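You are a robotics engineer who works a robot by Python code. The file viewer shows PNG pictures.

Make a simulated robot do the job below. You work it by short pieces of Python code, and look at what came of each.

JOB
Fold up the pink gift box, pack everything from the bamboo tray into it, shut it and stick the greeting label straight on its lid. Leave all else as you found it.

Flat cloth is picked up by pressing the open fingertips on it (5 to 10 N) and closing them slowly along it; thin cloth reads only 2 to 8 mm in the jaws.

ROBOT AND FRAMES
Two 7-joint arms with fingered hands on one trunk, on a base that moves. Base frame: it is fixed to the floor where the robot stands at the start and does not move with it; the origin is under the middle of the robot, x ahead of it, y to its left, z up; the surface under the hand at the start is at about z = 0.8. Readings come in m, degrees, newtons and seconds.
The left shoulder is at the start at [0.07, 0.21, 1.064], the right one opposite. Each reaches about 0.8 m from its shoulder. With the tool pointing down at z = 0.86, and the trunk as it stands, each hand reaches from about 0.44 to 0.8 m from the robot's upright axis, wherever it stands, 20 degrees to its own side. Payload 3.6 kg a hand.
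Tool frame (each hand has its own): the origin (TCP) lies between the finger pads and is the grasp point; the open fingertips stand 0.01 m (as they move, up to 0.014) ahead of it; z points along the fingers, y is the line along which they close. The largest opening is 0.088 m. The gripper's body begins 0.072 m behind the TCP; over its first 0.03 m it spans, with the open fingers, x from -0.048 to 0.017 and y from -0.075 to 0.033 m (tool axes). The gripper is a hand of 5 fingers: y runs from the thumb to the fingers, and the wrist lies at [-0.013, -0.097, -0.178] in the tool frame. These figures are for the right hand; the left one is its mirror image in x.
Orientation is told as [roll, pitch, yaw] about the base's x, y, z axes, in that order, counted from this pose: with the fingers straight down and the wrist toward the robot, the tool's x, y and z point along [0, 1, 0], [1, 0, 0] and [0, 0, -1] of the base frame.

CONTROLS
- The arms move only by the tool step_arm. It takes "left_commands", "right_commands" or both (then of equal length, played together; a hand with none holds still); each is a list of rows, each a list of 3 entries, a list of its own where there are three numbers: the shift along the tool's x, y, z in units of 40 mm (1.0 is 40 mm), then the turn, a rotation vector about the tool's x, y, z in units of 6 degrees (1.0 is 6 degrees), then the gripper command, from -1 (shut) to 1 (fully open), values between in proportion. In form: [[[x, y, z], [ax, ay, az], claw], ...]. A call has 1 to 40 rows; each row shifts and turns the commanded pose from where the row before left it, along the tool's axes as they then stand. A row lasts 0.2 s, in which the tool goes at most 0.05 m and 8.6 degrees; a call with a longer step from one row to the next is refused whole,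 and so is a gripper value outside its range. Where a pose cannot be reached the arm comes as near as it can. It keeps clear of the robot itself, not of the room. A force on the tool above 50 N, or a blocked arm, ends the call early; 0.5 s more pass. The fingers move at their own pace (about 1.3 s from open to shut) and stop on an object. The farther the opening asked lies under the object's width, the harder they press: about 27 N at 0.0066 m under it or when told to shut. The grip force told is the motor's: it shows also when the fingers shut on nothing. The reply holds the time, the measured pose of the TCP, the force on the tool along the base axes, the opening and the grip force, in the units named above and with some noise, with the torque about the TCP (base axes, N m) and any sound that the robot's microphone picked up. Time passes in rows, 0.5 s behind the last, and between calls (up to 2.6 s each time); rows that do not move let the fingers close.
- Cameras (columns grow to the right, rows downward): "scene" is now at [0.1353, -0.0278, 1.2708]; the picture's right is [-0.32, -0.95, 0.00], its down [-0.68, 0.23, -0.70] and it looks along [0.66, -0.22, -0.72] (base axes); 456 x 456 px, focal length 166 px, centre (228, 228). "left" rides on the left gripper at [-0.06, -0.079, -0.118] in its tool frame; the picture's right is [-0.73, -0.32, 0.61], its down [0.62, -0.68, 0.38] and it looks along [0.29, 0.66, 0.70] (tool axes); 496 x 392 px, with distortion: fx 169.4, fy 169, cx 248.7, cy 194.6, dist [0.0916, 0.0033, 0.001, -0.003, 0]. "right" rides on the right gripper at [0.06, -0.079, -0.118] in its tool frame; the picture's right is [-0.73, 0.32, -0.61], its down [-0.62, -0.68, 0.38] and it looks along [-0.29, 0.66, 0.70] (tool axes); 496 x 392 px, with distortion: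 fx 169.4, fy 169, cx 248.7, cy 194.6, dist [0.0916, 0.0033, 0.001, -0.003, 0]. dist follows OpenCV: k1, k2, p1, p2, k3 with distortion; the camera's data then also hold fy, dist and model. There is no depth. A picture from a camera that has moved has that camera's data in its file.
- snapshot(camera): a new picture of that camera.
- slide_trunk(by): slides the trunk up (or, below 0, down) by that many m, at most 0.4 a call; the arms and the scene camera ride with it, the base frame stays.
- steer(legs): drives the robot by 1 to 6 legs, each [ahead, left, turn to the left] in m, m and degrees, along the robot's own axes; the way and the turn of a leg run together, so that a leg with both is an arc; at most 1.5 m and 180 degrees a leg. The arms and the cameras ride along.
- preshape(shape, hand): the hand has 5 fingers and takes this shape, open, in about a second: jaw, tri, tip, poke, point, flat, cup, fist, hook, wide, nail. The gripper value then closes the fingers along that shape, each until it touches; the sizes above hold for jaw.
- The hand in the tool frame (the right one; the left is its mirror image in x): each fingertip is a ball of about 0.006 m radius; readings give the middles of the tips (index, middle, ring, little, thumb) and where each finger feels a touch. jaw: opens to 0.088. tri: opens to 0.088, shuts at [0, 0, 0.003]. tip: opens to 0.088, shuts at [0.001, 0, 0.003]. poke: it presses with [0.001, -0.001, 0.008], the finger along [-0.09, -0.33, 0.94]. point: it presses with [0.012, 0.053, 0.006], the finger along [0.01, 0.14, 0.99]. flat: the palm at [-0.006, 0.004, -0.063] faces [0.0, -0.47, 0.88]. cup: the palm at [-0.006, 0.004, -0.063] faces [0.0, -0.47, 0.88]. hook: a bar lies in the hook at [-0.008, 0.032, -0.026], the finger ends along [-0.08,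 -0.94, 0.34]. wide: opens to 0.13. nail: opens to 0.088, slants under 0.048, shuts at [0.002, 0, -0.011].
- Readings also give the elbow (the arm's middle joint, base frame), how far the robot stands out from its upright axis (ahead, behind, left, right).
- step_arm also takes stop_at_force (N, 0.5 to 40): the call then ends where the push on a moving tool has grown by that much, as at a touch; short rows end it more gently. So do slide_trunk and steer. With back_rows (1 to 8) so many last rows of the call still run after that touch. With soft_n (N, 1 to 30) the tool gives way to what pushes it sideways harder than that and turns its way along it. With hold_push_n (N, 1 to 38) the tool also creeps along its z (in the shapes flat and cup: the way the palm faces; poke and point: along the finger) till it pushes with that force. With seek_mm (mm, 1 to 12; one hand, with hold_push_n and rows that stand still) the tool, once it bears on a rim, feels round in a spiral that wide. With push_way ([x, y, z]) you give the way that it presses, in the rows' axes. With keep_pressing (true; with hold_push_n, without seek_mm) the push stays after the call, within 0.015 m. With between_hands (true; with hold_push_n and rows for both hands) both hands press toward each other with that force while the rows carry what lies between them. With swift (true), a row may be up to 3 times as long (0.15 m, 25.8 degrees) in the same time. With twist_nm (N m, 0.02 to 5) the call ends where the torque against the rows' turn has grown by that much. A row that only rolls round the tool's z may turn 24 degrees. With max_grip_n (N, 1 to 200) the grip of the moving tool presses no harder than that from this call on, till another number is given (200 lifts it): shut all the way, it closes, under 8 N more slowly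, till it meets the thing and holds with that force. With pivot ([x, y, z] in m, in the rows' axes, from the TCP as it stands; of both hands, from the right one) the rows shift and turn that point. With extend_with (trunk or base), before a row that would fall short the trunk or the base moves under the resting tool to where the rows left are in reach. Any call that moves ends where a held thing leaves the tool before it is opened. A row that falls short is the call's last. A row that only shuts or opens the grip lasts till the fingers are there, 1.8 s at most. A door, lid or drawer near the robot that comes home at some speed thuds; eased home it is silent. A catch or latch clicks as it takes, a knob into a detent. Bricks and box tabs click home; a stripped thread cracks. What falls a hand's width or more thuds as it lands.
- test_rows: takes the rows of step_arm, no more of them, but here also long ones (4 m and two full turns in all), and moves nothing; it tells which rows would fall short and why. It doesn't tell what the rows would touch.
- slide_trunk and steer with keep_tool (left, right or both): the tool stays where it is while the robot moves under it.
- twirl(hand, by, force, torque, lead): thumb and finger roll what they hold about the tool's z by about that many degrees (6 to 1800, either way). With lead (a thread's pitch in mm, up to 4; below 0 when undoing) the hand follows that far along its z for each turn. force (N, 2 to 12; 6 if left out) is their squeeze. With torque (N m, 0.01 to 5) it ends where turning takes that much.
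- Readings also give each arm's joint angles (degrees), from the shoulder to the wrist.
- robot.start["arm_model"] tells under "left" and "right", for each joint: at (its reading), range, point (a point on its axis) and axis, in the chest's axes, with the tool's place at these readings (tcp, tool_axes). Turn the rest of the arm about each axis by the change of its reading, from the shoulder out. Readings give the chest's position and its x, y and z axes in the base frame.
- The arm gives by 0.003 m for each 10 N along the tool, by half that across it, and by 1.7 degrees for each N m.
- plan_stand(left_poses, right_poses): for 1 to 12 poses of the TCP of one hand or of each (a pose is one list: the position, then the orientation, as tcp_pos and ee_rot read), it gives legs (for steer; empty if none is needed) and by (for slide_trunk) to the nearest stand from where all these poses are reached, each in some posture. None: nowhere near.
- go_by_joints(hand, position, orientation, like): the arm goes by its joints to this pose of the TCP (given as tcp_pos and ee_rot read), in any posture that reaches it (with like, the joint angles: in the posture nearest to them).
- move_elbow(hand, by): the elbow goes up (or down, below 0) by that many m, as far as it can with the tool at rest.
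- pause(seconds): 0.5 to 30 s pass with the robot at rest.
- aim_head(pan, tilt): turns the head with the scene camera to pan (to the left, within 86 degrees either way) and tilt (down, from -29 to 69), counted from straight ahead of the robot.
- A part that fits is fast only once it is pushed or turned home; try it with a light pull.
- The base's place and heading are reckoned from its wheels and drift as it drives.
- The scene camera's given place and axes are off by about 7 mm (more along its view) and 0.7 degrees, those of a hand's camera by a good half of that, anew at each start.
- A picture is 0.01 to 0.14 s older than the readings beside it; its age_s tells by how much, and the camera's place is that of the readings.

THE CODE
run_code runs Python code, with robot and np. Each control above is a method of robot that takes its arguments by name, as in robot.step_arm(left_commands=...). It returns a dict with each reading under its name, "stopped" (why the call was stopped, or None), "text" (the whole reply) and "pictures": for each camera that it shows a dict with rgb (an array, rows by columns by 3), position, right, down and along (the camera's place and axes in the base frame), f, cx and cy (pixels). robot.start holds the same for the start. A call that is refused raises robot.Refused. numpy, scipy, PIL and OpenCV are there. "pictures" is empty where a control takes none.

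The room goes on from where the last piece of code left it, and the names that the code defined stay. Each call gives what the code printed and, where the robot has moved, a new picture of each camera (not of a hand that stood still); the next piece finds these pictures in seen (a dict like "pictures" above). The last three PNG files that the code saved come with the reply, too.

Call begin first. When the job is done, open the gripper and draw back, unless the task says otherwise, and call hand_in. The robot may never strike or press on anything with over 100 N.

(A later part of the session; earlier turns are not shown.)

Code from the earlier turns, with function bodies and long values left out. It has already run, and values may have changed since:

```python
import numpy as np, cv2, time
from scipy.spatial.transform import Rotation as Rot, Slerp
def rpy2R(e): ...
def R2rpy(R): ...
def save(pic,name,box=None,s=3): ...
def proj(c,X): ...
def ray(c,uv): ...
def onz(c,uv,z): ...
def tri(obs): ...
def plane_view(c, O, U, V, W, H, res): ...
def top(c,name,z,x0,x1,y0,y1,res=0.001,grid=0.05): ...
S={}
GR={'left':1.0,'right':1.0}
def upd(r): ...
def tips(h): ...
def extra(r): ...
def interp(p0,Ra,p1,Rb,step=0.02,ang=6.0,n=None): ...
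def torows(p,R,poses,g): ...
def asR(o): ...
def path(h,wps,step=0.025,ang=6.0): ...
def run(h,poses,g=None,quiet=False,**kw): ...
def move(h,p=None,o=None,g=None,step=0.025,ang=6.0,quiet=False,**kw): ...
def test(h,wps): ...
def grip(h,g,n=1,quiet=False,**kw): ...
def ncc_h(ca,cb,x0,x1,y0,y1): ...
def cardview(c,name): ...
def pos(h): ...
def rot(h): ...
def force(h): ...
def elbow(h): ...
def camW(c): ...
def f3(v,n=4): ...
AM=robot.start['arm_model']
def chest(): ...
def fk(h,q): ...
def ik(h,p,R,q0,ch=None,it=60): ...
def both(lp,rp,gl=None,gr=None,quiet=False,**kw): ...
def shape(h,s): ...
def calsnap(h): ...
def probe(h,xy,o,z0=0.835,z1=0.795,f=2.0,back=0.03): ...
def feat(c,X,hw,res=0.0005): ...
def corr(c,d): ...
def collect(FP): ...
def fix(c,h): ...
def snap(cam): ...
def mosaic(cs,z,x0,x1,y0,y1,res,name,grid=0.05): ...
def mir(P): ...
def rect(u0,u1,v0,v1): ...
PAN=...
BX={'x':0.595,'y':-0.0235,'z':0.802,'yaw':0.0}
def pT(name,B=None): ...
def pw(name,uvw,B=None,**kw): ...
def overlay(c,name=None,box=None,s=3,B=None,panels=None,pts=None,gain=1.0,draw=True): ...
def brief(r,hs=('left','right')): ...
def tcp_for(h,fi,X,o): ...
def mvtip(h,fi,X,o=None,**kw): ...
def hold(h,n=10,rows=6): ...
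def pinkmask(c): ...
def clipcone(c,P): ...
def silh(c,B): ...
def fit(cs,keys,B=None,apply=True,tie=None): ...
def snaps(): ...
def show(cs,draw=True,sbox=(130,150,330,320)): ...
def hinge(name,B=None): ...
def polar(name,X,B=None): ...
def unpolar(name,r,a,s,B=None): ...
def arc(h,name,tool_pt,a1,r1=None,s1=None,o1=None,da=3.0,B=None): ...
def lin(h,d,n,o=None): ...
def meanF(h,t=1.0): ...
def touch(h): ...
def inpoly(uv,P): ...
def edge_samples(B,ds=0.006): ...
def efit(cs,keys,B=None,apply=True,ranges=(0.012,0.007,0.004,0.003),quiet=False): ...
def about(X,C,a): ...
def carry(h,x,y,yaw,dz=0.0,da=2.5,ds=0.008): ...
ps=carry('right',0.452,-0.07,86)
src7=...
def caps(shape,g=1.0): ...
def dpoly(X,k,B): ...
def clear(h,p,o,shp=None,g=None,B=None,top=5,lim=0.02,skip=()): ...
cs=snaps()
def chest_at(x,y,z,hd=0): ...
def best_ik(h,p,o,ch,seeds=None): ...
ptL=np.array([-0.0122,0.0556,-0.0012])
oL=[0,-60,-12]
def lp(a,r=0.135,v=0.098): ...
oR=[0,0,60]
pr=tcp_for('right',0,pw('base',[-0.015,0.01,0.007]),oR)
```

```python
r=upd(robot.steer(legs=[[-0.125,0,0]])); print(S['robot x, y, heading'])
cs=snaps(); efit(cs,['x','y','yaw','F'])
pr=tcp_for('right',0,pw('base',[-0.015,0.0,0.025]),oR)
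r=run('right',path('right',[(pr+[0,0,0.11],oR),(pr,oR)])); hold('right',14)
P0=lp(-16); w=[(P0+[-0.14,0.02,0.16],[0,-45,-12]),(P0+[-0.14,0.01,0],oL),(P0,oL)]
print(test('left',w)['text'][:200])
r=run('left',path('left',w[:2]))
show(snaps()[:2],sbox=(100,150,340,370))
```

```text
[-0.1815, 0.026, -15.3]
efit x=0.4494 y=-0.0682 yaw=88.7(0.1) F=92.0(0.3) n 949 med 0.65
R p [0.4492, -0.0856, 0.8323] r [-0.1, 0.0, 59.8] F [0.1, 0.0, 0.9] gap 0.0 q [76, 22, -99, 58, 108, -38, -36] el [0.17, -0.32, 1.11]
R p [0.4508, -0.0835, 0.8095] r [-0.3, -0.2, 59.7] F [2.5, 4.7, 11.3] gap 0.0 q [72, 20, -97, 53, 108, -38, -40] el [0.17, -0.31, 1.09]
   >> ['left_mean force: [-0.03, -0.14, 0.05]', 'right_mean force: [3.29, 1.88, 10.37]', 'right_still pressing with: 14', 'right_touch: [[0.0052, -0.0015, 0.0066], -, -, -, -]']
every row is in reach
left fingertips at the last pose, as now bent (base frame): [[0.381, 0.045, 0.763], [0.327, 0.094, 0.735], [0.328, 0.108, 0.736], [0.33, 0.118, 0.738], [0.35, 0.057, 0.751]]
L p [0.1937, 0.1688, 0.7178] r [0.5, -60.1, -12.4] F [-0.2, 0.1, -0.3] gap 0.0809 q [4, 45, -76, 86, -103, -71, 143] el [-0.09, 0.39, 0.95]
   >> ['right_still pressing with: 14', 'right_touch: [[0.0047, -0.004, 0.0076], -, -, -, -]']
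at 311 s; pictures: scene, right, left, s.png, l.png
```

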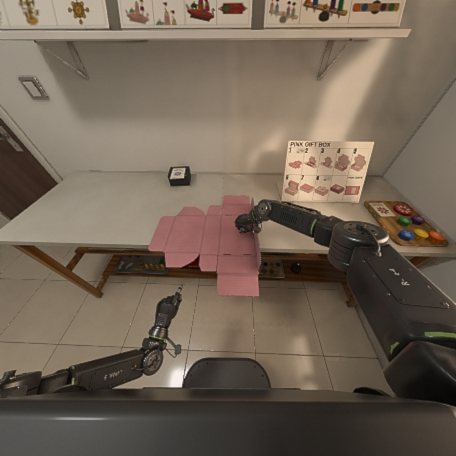

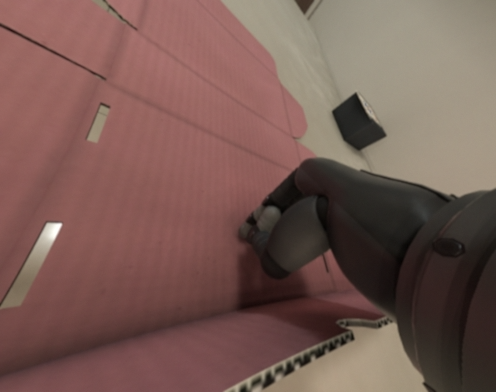

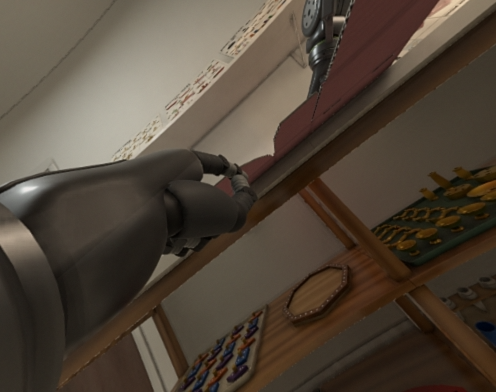

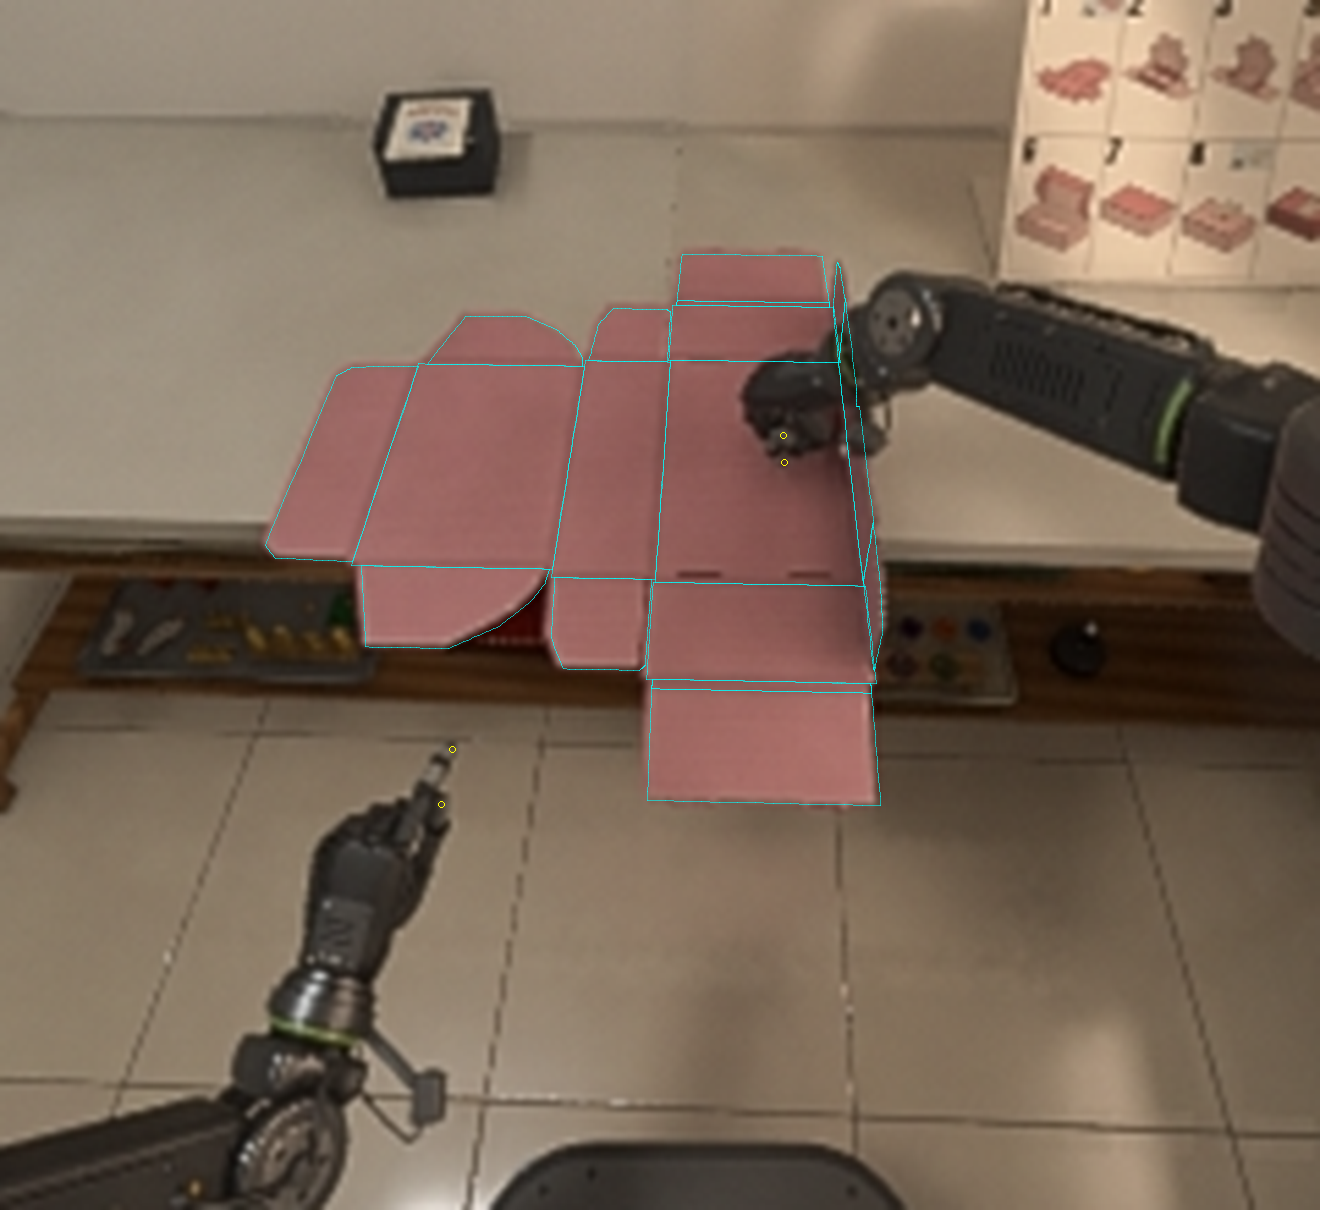

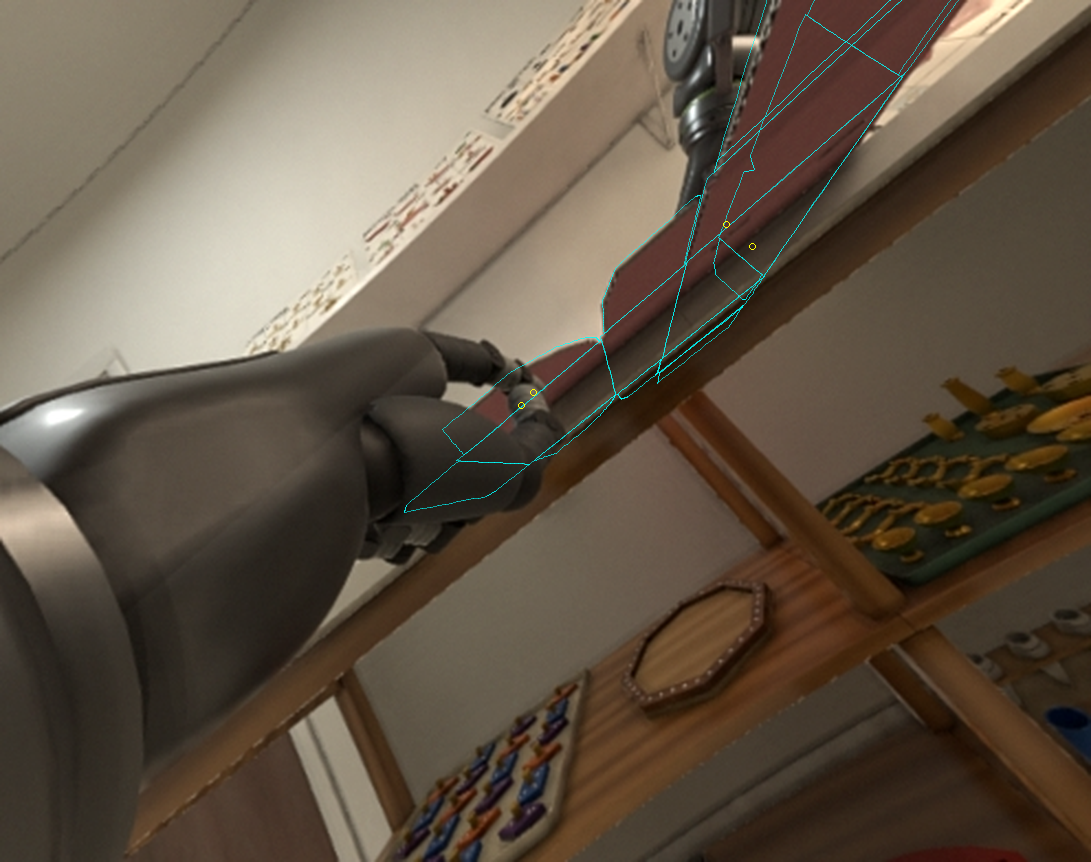

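```python
r=run('left',path('left',w[2:],0.02),stop_at_force=4)
for a in (10,25,45):
    r=run('left',arc('left','B',ptL,a,r1=0.135,da=2.5),quiet=True)
    print(f3(polar('B',tips('left')[0]),3),f3(meanF('left'),2),touch('left'),f3(force('right'),1),r['stopped'])
BX.update(B=35,lid=15,dL=10)
cs=snaps(); fit(cs,['B','lid','dL']); efit(cs,['x','y','yaw','B','lid','dL','dR','tuck']); show(cs,sbox=(120,150,330,340))
```

```text
L p [0.331, 0.1595, 0.7157] r [-0.7, -60.1, -11.5] F [-0.8, -0.0, -1.0] gap 0.0809 q [19, 35, -73, 69, -101, -58, 152] el [-0.01, 0.34, 0.94]
   >> ['right_still pressing with: 14', 'right_touch: [[0.0056, -0.0003, 0.0074], -, -, -, -]']
[0.135, 7.742, -0.099] [-0.69, 0.33, -2.02] ['left_touch: [[-0.0131, 0.0509, -0.0371], -, -, -, -]'] [3.4, 2.5, 11.2] None
[0.136, 23.685, -0.098] [-0.38, 0.76, -2.63] ['left_touch: [[-0.0152, 0.0508, -0.0374], -, -, -, -]'] [1.6, 1.0, 13.8] None
[0.131, 43.973, -0.098] [-0.29, 1.37, -1.54] ['left_touch: [[-0.0168, 0.0539, -0.0158], -, -, -, -]'] [1.6, 1.3, 14.0] None
fit {'B': 35.8, 'lid': 20.2, 'dL': 9.2} 19722 -> 16100
efit x=0.4494 y=-0.0682 yaw=89.5(0.1) B=44.5(0.3) lid=8.0(0.4) dL=2.3(0.5) dR=-0.6(0.5) tuck=0.1(0.7) n 666 med 0.4
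at 327 s; pictures: scene, left, s.png, l.png, r.png
```

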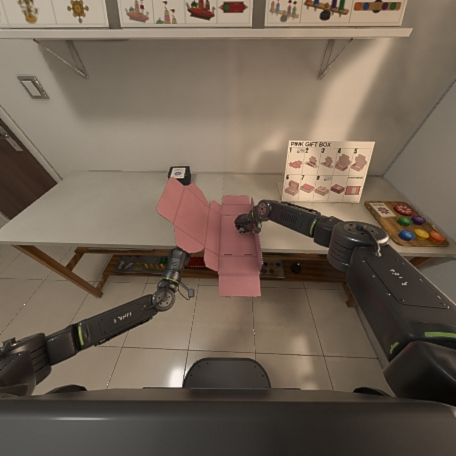

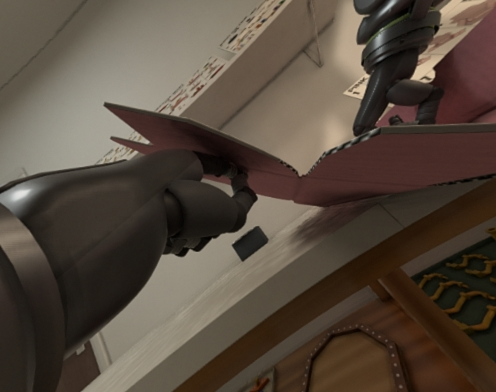

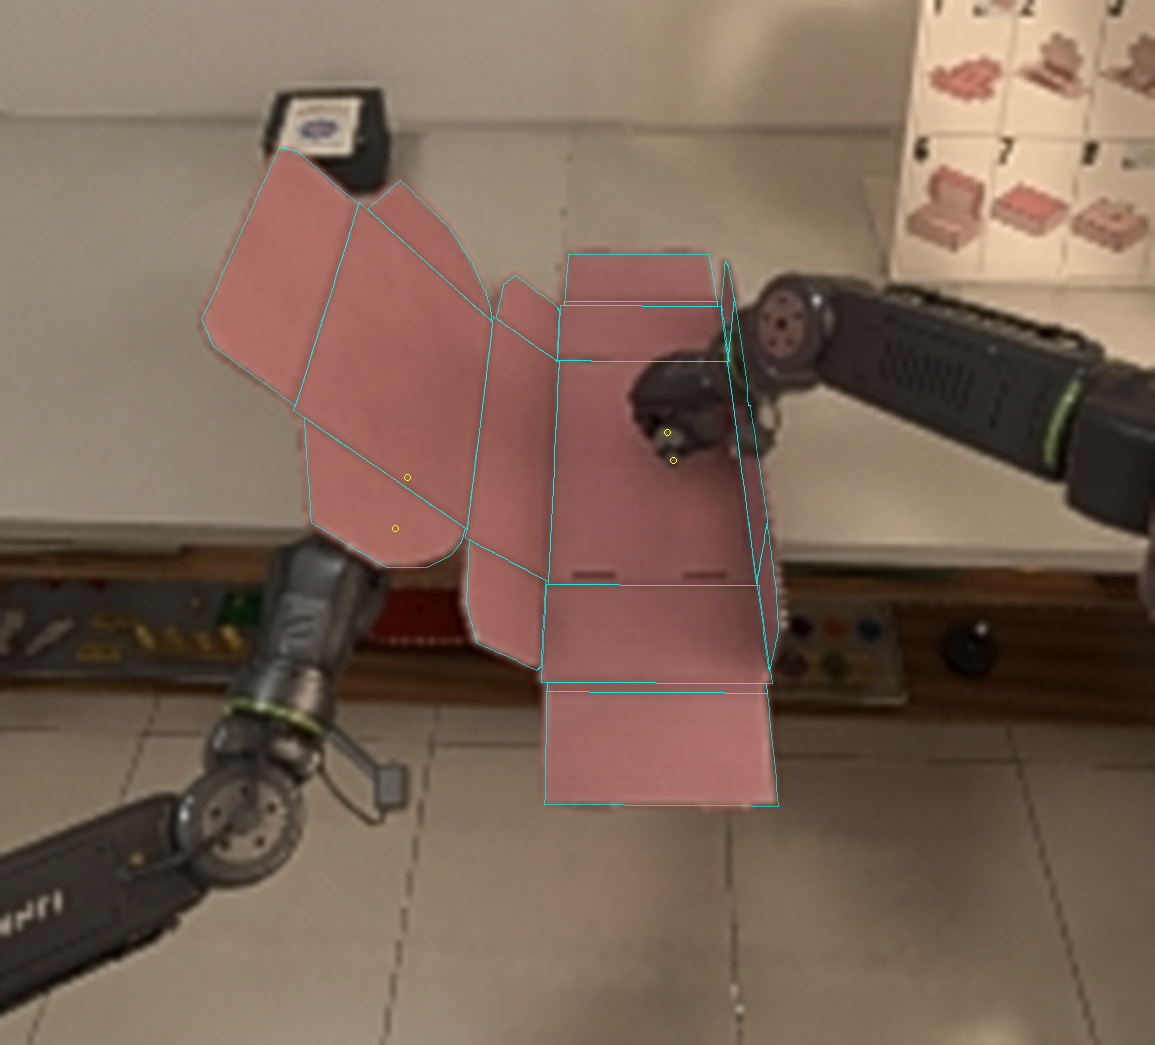

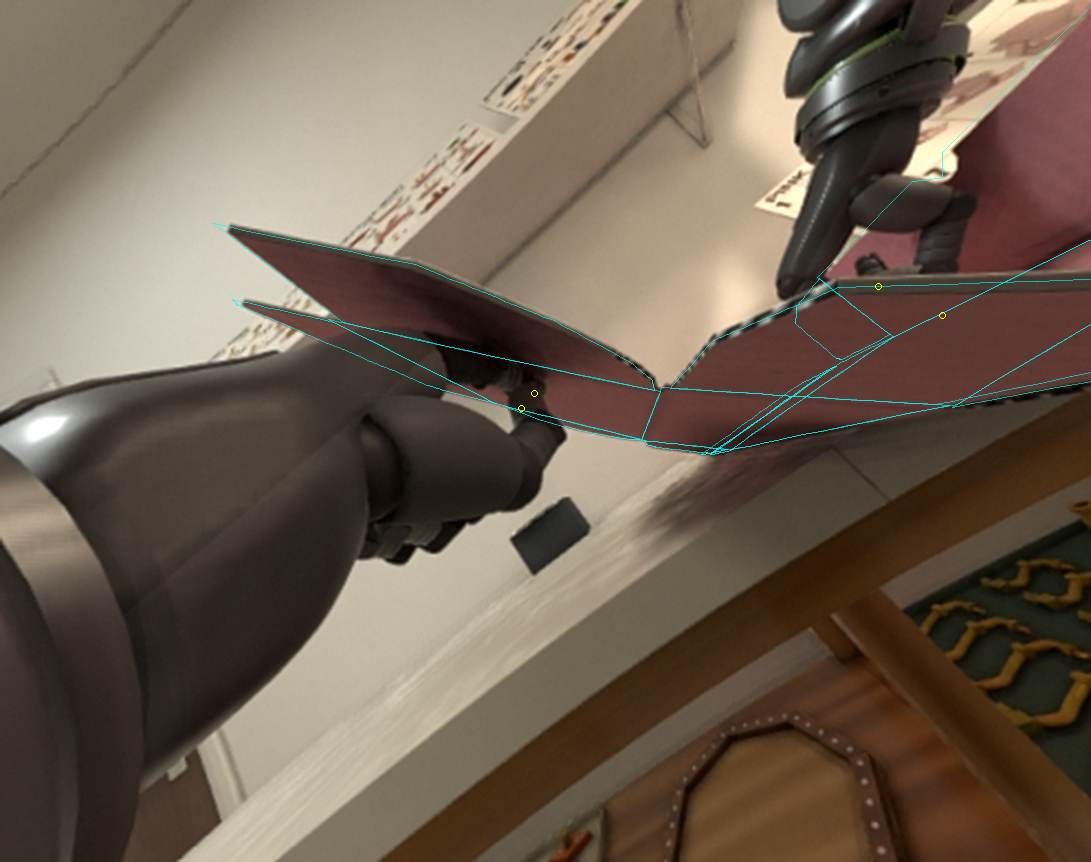

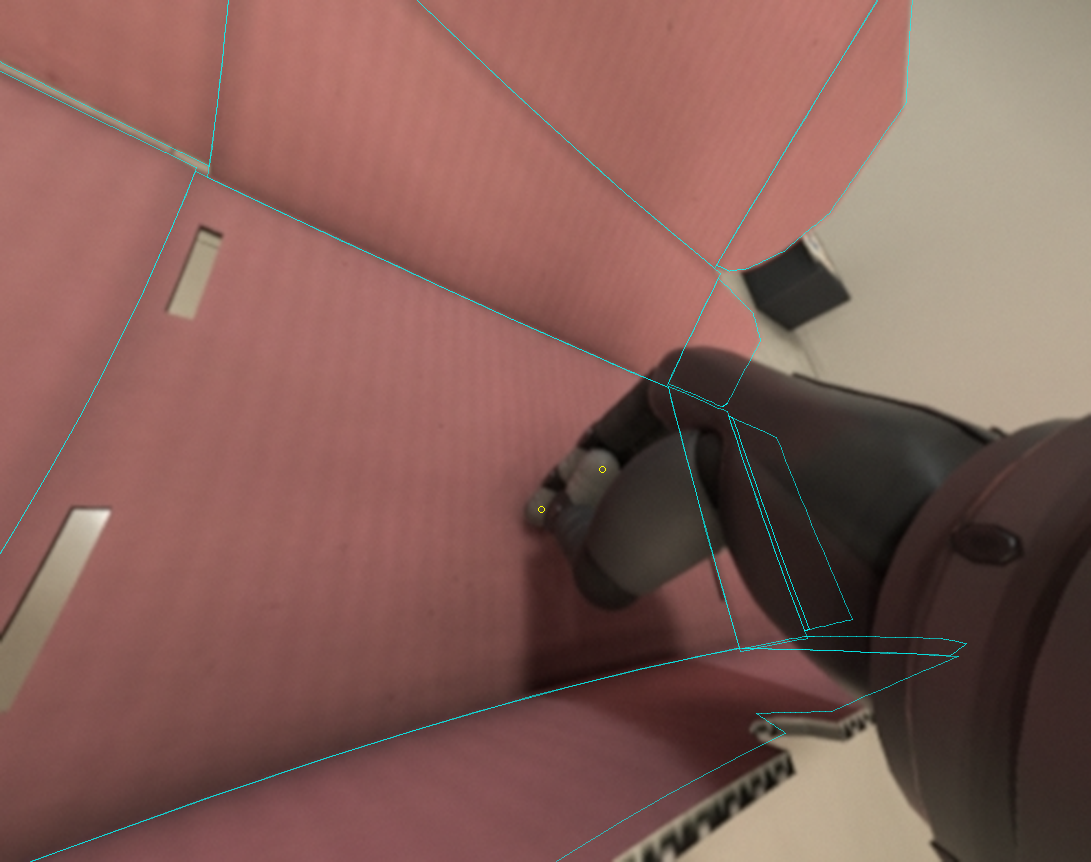

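```python
for a in (70,90,100):
    r=run('left',arc('left','B',ptL,a,r1=0.125,o1=[0,-55,-20],da=2.5),quiet=True)
    print(f3(polar('B',tips('left')[0]),3),f3(meanF('left'),2),touch('left'),f3(force('right'),1),r['stopped'])
BX.update(B=98,lid=12,dL=3,dR=0,tuck=0)
cs=snaps(); efit(cs,['x','y','yaw','B','lid','dL','dR','tuck']); show(cs[:1],sbox=(120,130,330,340))
r=run('left',arc('left','B',ptL,52,da=3))
BX.update(B=64,lid=-2,dL=0)
cs=snaps(); fit(cs,['B','lid']); efit(cs,['x','y','yaw','B','lid','dL','dR','tuck']); show(cs[1:])
```

```text
[0.122, 70.238, -0.095] [0.11, 2.13, 0.56] ['left_touch: [[-0.0159, 0.058, 0.0042], -, -, -, -]'] [2.0, -0.1, 12.6] None
[0.122, 89.119, -0.095] [-0.03, 1.62, 0.01] ['left_touch: [[-0.0161, 0.0574, 0.0042], -, -, -, -]'] [0.3, -1.0, 15.4] None
[0.124, 99.304, -0.097] [-0.17, 1.31, 1.02] ['left_touch: [[-0.0164, 0.0549, 0.0041], -, -, -, -]'] [-0.1, -0.3, 14.9] None
efit x=0.4496 y=-0.0668 yaw=90.0(0.1) B=102.1(0.3) lid=4.8(0.4) dL=0.9(0.6) dR=1.3(0.6) tuck=-0.3(0.7) n 713 med 0.57
L p [0.3296, 0.1099, 0.8547] r [0.4, -55.0, -20.4] F [-0.7, 0.2, -0.4] gap 0.0804 q [20, 49, -64, 108, -74, -40, 118] el [-0.02, 0.4, 0.98]
   >> ['right_still pressing with: 14', 'right_touch: [[0.0063, -0.0081, 0.005], -, -, -, -]']
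fit {'B': 64.0, 'lid': 1.8} 18745 -> 14598
efit x=0.4492 y=-0.0686 yaw=89.7(0.1) B=63.4(0.4) lid=2.1(0.5) dL=2.0(0.5) dR=-0.2(0.5) tuck=0.2(0.6) n 701 med 0.41
at 341 s; pictures: scene, left, s.png, l.png, r.png
```

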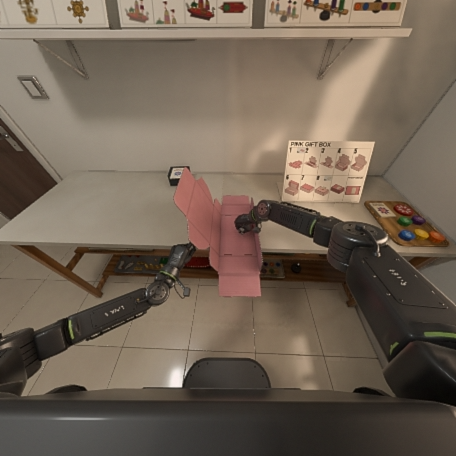

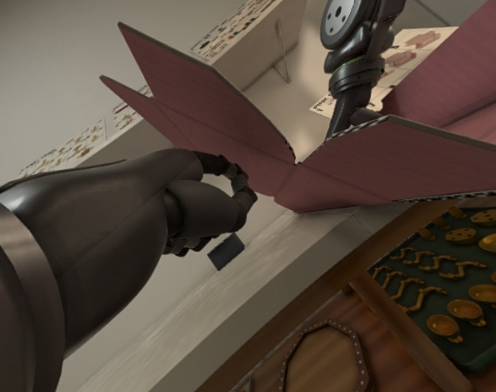

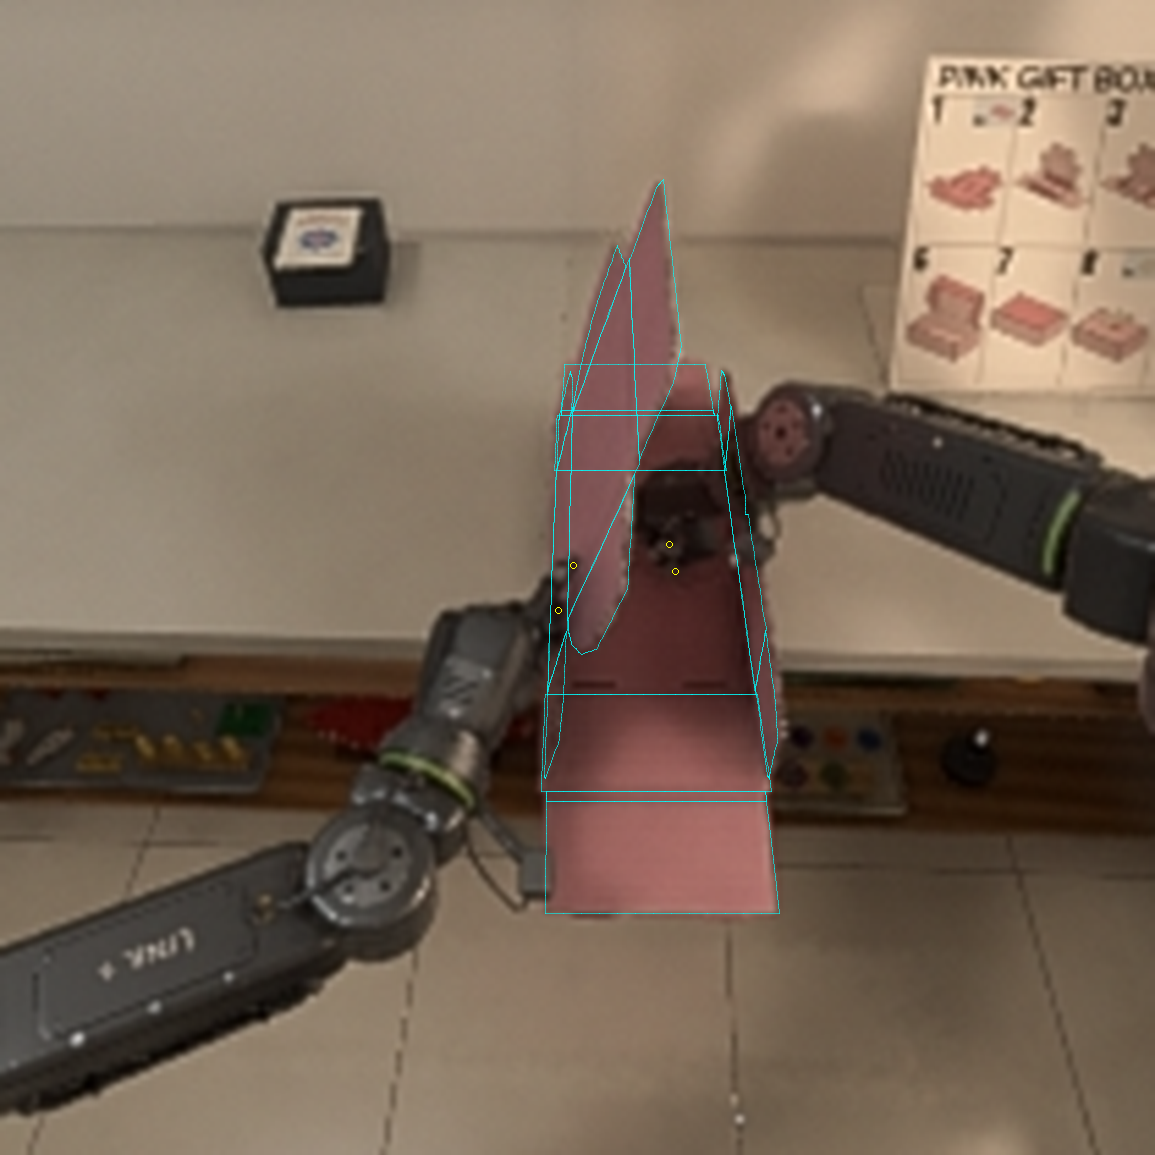

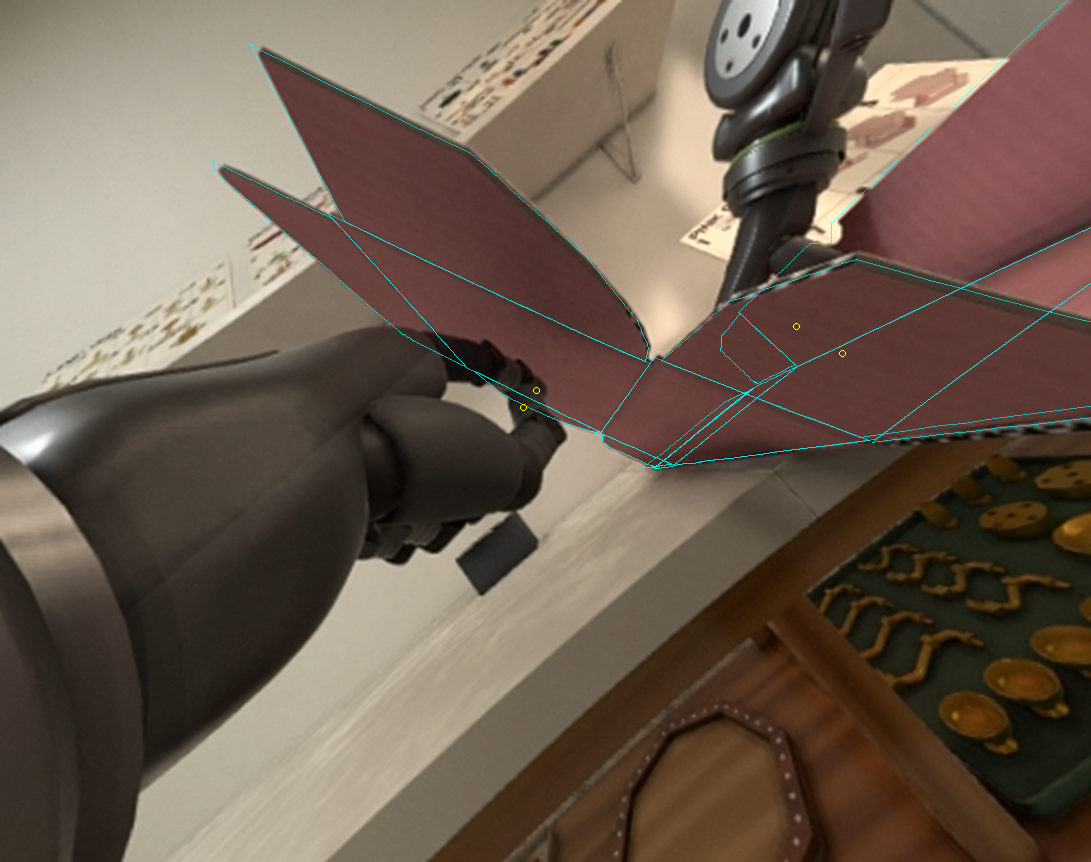

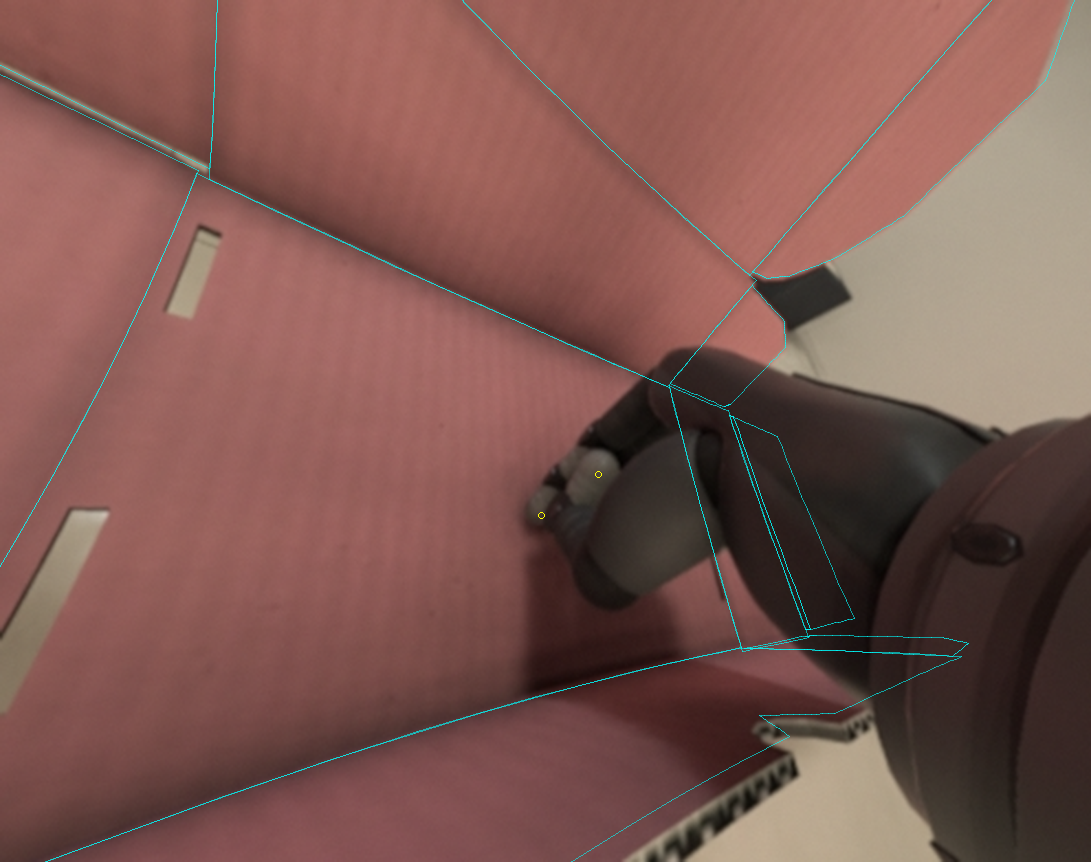

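```python
oL=[0,-35,-40]
for a in (50,70,90,105,115):
    p=lp(a,0.068,0.08); print(a,clear('left',p,oL,B=dict(B=max(63,a+8),lid=0)))
print(clear('right',pos('right'),rot('right'),B=dict(B=123,lid=4)))
ps=arc('left','B',ptL,45,r1=0.075,s1=-0.08,o1=oL)
print([clear('left',p,o,top=1) for p,o in ps])
print(robot.test_rows(left_commands=torows(pos('left'),rot('left'),ps+[(lp(a,0.068,0.08),asR(oL)) for a in (60,80,100,115)],1))['text'][:200])
```

```text
50 [(8, 'f0_1', 'B'), (11, 'f0_1', 'lid'), (14, 'f0_0', 'dL')]
70 [(2, 'f0_1', 'B'), (7, 'f0_1', 'lid'), (16, 'f0_0', 'dL')]
90 [(1, 'f0_1', 'B'), (9, 'f0_1', 'lid')]
105 [(1, 'f0_1', 'B'), (9, 'f0_1', 'lid'), (20, 'th2', 'eBL')]
115 [(0, 'f0_1', 'B'), (9, 'f0_1', 'lid'), (18, 'th2', 'eBL')]
[(-12, 'wrist', 'tuck'), (-6, 'wrist', 'lid'), (-4, 'f0_1', 'base'), (-1, 'f0_1', 'table'), (13, 'cam', 'dL')]
[[], [], [], [], [], [(20, 'f0_1', 'lid')], [(20, 'f0_1', 'lid')], [(19, 'f0_1', 'lid')], [(19, 'f0_1', 'B')], [(18, 'f0_1', 'B')], [(18, 'f0_1', 'B')], [(17, 'f0_1', 'B')], [(17, 'f0_1', 'B')]]
every row is in reach
left fingertips at the last pose, as now bent (base frame): [[0.351, -0.113, 0.863], [0.324, -0.039, 0.868], [0.332, -0.028, 0.871], [0.34, -0.021, 0.874], [0.329, -0.086, 0.866]
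at 341 s; pictures: scene
```

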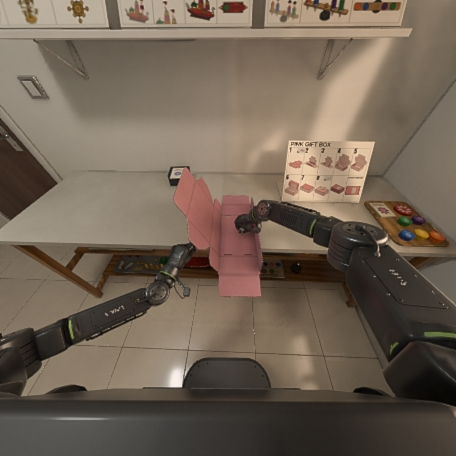

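```python
r=run('left',ps,quiet=True)
for a in (56,90,105,114):
    r=run('left',arc('left','B',ptL,a,r1=0.068,da=3),quiet=True)
    print(f3(polar('B',tips('left')[0]),3),f3(meanF('left'),2),touch('left'),f3(force('right'),1),touch('right'),r['stopped'])
BX.update(B=121,lid=2,dL=0)
cs=snaps(); efit(cs,['x','y','yaw','B','lid']); show(cs[:1],sbox=(120,130,330,340))
r=run('left',arc('left','B',ptL,62,da=3))
BX.update(B=87,lid=1)
cs=snaps(); fit(cs,['B','lid']); efit(cs,['x','y','yaw','B','lid','dL','dR','tuck']); show(cs[1:])
```

```text
[0.067, 53.726, -0.081] [0.08, -0.15, -0.08] [] [2.7, 1.2, 15.1] ['right_touch: [[0.0068, -0.0082, 0.0042], -, -, -, -]'] None
[0.068, 88.852, -0.08] [-0.54, 2.44, -0.25] ['left_touch: [[-0.0161, 0.058, 0.0039], -, -, -, -]'] [2.6, -0.2, 14.6] ['right_touch: [[0.0066, -0.0094, 0.0054], -, -, -, -]'] None
[0.067, 103.207, -0.08] [-0.04, 2.05, 1.32] ['left_touch: [[-0.016, 0.0593, 0.0037], -, -, -, -]'] [2.0, 0.5, 13.9] ['right_touch: [[0.0056, -0.0091, 0.0037], -, -, -, -]'] None
[0.065, 112.721, -0.082] [0.25, 2.5, 1.1] ['left_touch: [[-0.016, 0.0562, 0.0046], -, -, -, -]'] [1.3, 0.3, 13.9] ['right_touch: [[0.006, -0.0081, 0.0039], -, -, -, -]'] None
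efit x=0.4498 y=-0.0666 yaw=90.0(0.1) B=120.8(0.4) lid=0.0(0.6) n 582 med 0.62
L p [0.3431, 0.0815, 0.8299] r [-0.1, -34.9, -39.8] F [0.7, 0.3, 0.2] gap 0.0 q [47, 52, -84, 104, -42, -16, 104] el [0.04, 0.42, 1.04]
   >> ['right_still pressing with: 14', 'right_touch: [[0.0057, -0.0088, 0.0041], -, -, -, -]']
fit {'B': 87.0, 'lid': 1.0} 14491 -> 14491
efit x=0.4500 y=-0.0677 yaw=89.9(0.1) B=89.2(0.6) lid=-2.3(0.8) dL=-1.9(0.8) dR=-2.2(0.7) tuck=-0.4(0.8) n 625 med 0.61
at 360 s; pictures: scene, left, s.png, l.png, r.png
```

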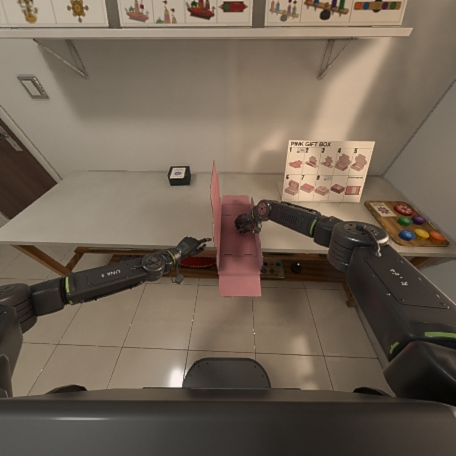

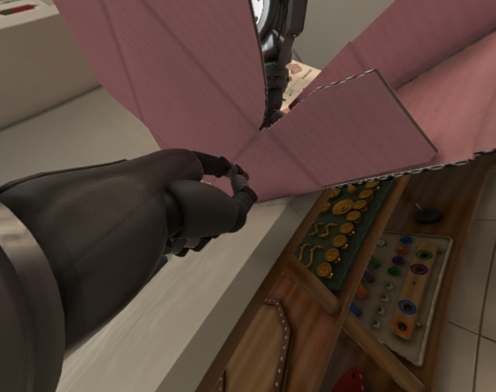

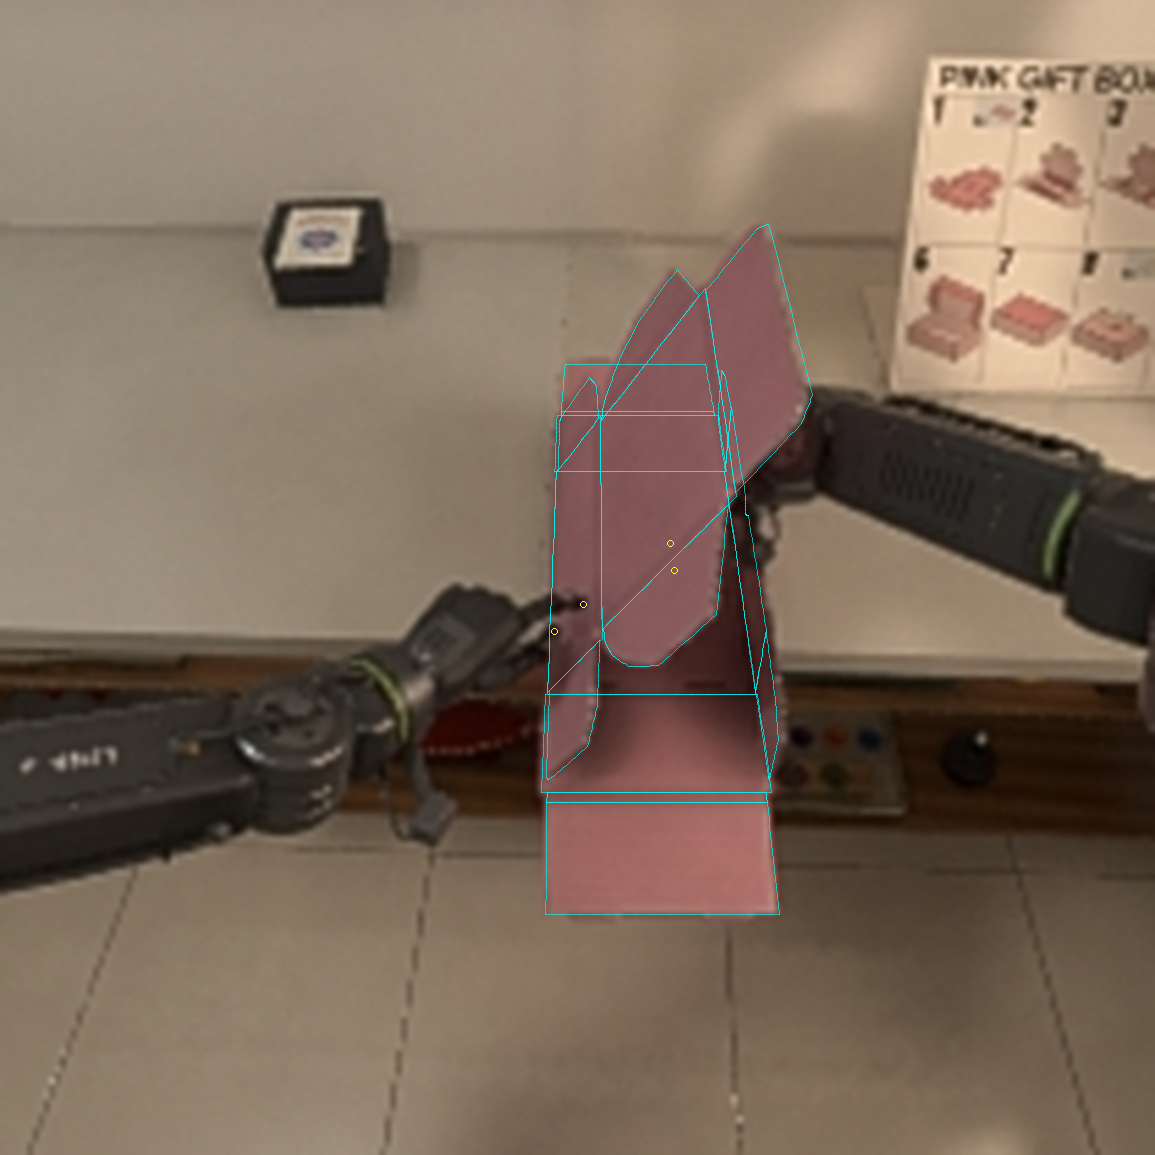

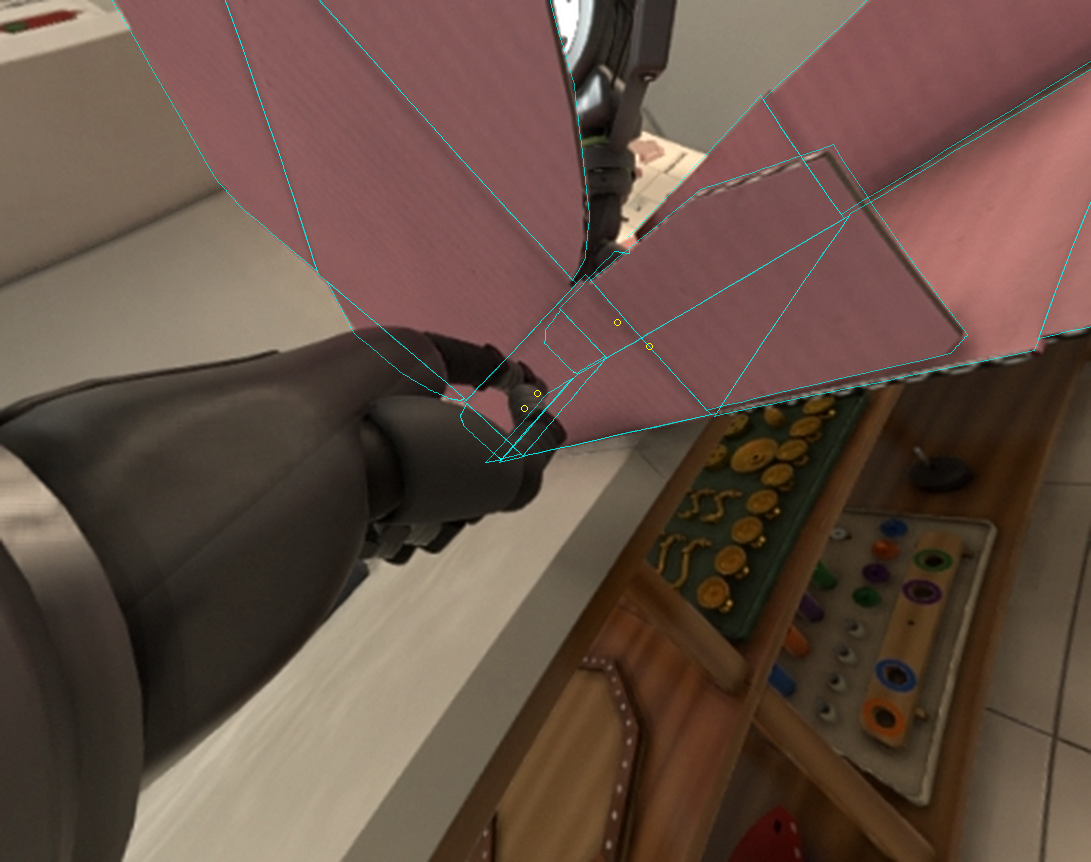

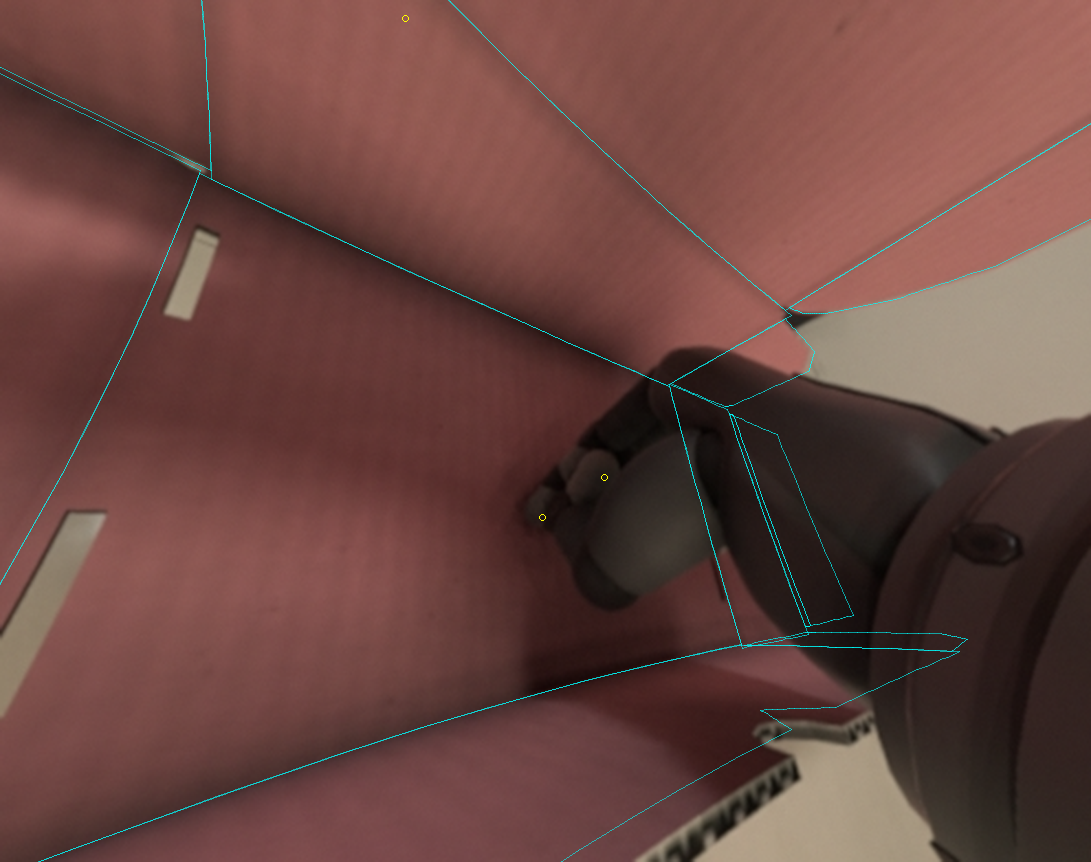

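```python
BX.update(B=89,lid=-1.5,dL=0,dR=0,tuck=0,F=92)
def earpt(name,a,r=0.062,h=0.035,B=None):
    p,ax,d,n=hinge(name,B); X=unpolar(name,r,a,0,B); return X+ax*((BX['z']+h-X[2])/ax[2])
def plan_tip(h,tp,lst):
    return [(np.asarray(X)-asR(o)@tp,asR(o)) for X,o in lst]
def dense(h,wps,step=0.006,ang=4): return path(h,wps,step,ang)
def chk(h,poses):
    ps=poses if len(poses)<=40 else poses[::int(np.ceil(len(poses)/39))]+[poses[-1]]
    t=robot.test_rows(**{h+'_commands':torows(pos(h),rot(h),ps,GR[h])})['text']; print(t.split('\n')[0][:400])
angs=[-20,0,20,40,60,80,100,110]
lst=[(earpt('eBL',a),[0,-22,-30+40*(a+20)/130]) for a in angs]
W1=plan_tip('left',ptL,lst)
for a,(p,o) in zip(angs,W1): print(a,clear('left',p,o,B=dict(eBL=max(0,a+8))))
W0=[(W1[0][0]+[0,0.03,0.02],W1[0][1])]
print([clear('left',p,o,top=1) for p,o in path('left',W0+W1[:1],0.02,10)])
chk('left',path('left',W0+W1,0.02,10))
```

```text
-20 [(14, 'f0_1', 'eBL')]
0 [(1, 'f0_1', 'eBL')]
20 [(1, 'f0_1', 'eBL')]
40 [(1, 'f0_1', 'eBL')]
60 [(1, 'f0_1', 'eBL')]
80 [(1, 'f0_1', 'eBL')]
100 [(0, 'f0_1', 'eBL')]
110 [(0, 'f0_1', 'eBL'), (18, 'palm2', 'dL')]
[[], [], [], [], [], [], [], [(14, 'f0_1', 'eBL')]]
every row is in reach
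at 360 s; pictures: scene
```

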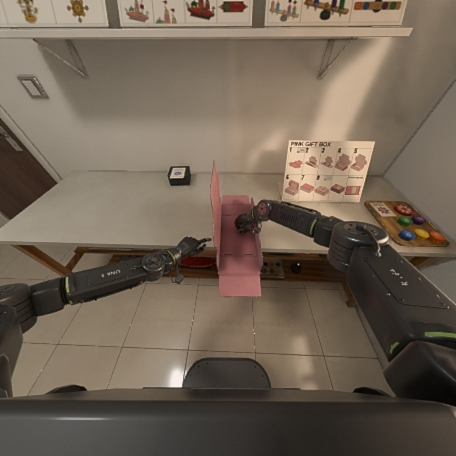

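```python
r=run('left',path('left',W0+W1[:1],0.015,5),quiet=True)
def earsweep(h,name,tp,a0,a1,ofun,r=0.062,hh=0.035,da=4):
    n=int(np.ceil(abs(a1-a0)/da)); return plan_tip(h,tp,[(earpt(name,a,r,hh),ofun(a)) for a in np.linspace(a0,a1,n+1)[1:]])
of=lambda a:[0,-22,-30+40*(a+20)/130]
r=run('left',earsweep('left','eBL',ptL,-20,50,of),quiet=True); print(f3(polar('eBL',tips('left')[0]),3),f3(meanF('left'),2),touch('left'))
BX['eBL']=58; cs=snaps(); efit(cs,['x','y','yaw','B','eBL'])
r=run('left',earsweep('left','eBL',ptL,50,109,of),quiet=True); print(f3(polar('eBL',tips('left')[0]),3),f3(meanF('left'),2),touch('left'))
BX['eBL']=117; cs=snaps(); efit(cs,['x','y','yaw','B','eBL'])
r=run('left',earsweep('left','eBL',ptL,109,55,of),quiet=True)
BX['eBL']=86; cs=snaps(); efit(cs,['x','y','yaw','B','eBL']); show(cs,sbox=(150,160,310,320))
```

```text
[0.064, 49.194, 0.111] [-0.57, 0.14, -0.08] ['left_touch: [[-0.0149, 0.0588, 0.0027], -, -, -, -]']
efit x=0.4493 y=-0.0686 yaw=90.2(0.1) B=87.9(0.1) eBL=55.9(0.8) n 698 med 0.67
[0.06, 107.739, 0.11] [-0.51, 0.03, 0.37] ['left_touch: [[-0.0082, 0.0569, 0.0042], -, -, -, -]']
efit x=0.4489 y=-0.0698 yaw=89.8(0.1) B=84.1(0.1) eBL=115.4(0.5) n 653 med 0.61
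efit x=0.4493 y=-0.0680 yaw=90.2(0.1) B=84.7(0.1) eBL=75.2(1.7) n 654 med 0.64
at 377 s; pictures: scene, left, s.png, l.png, r.png
```

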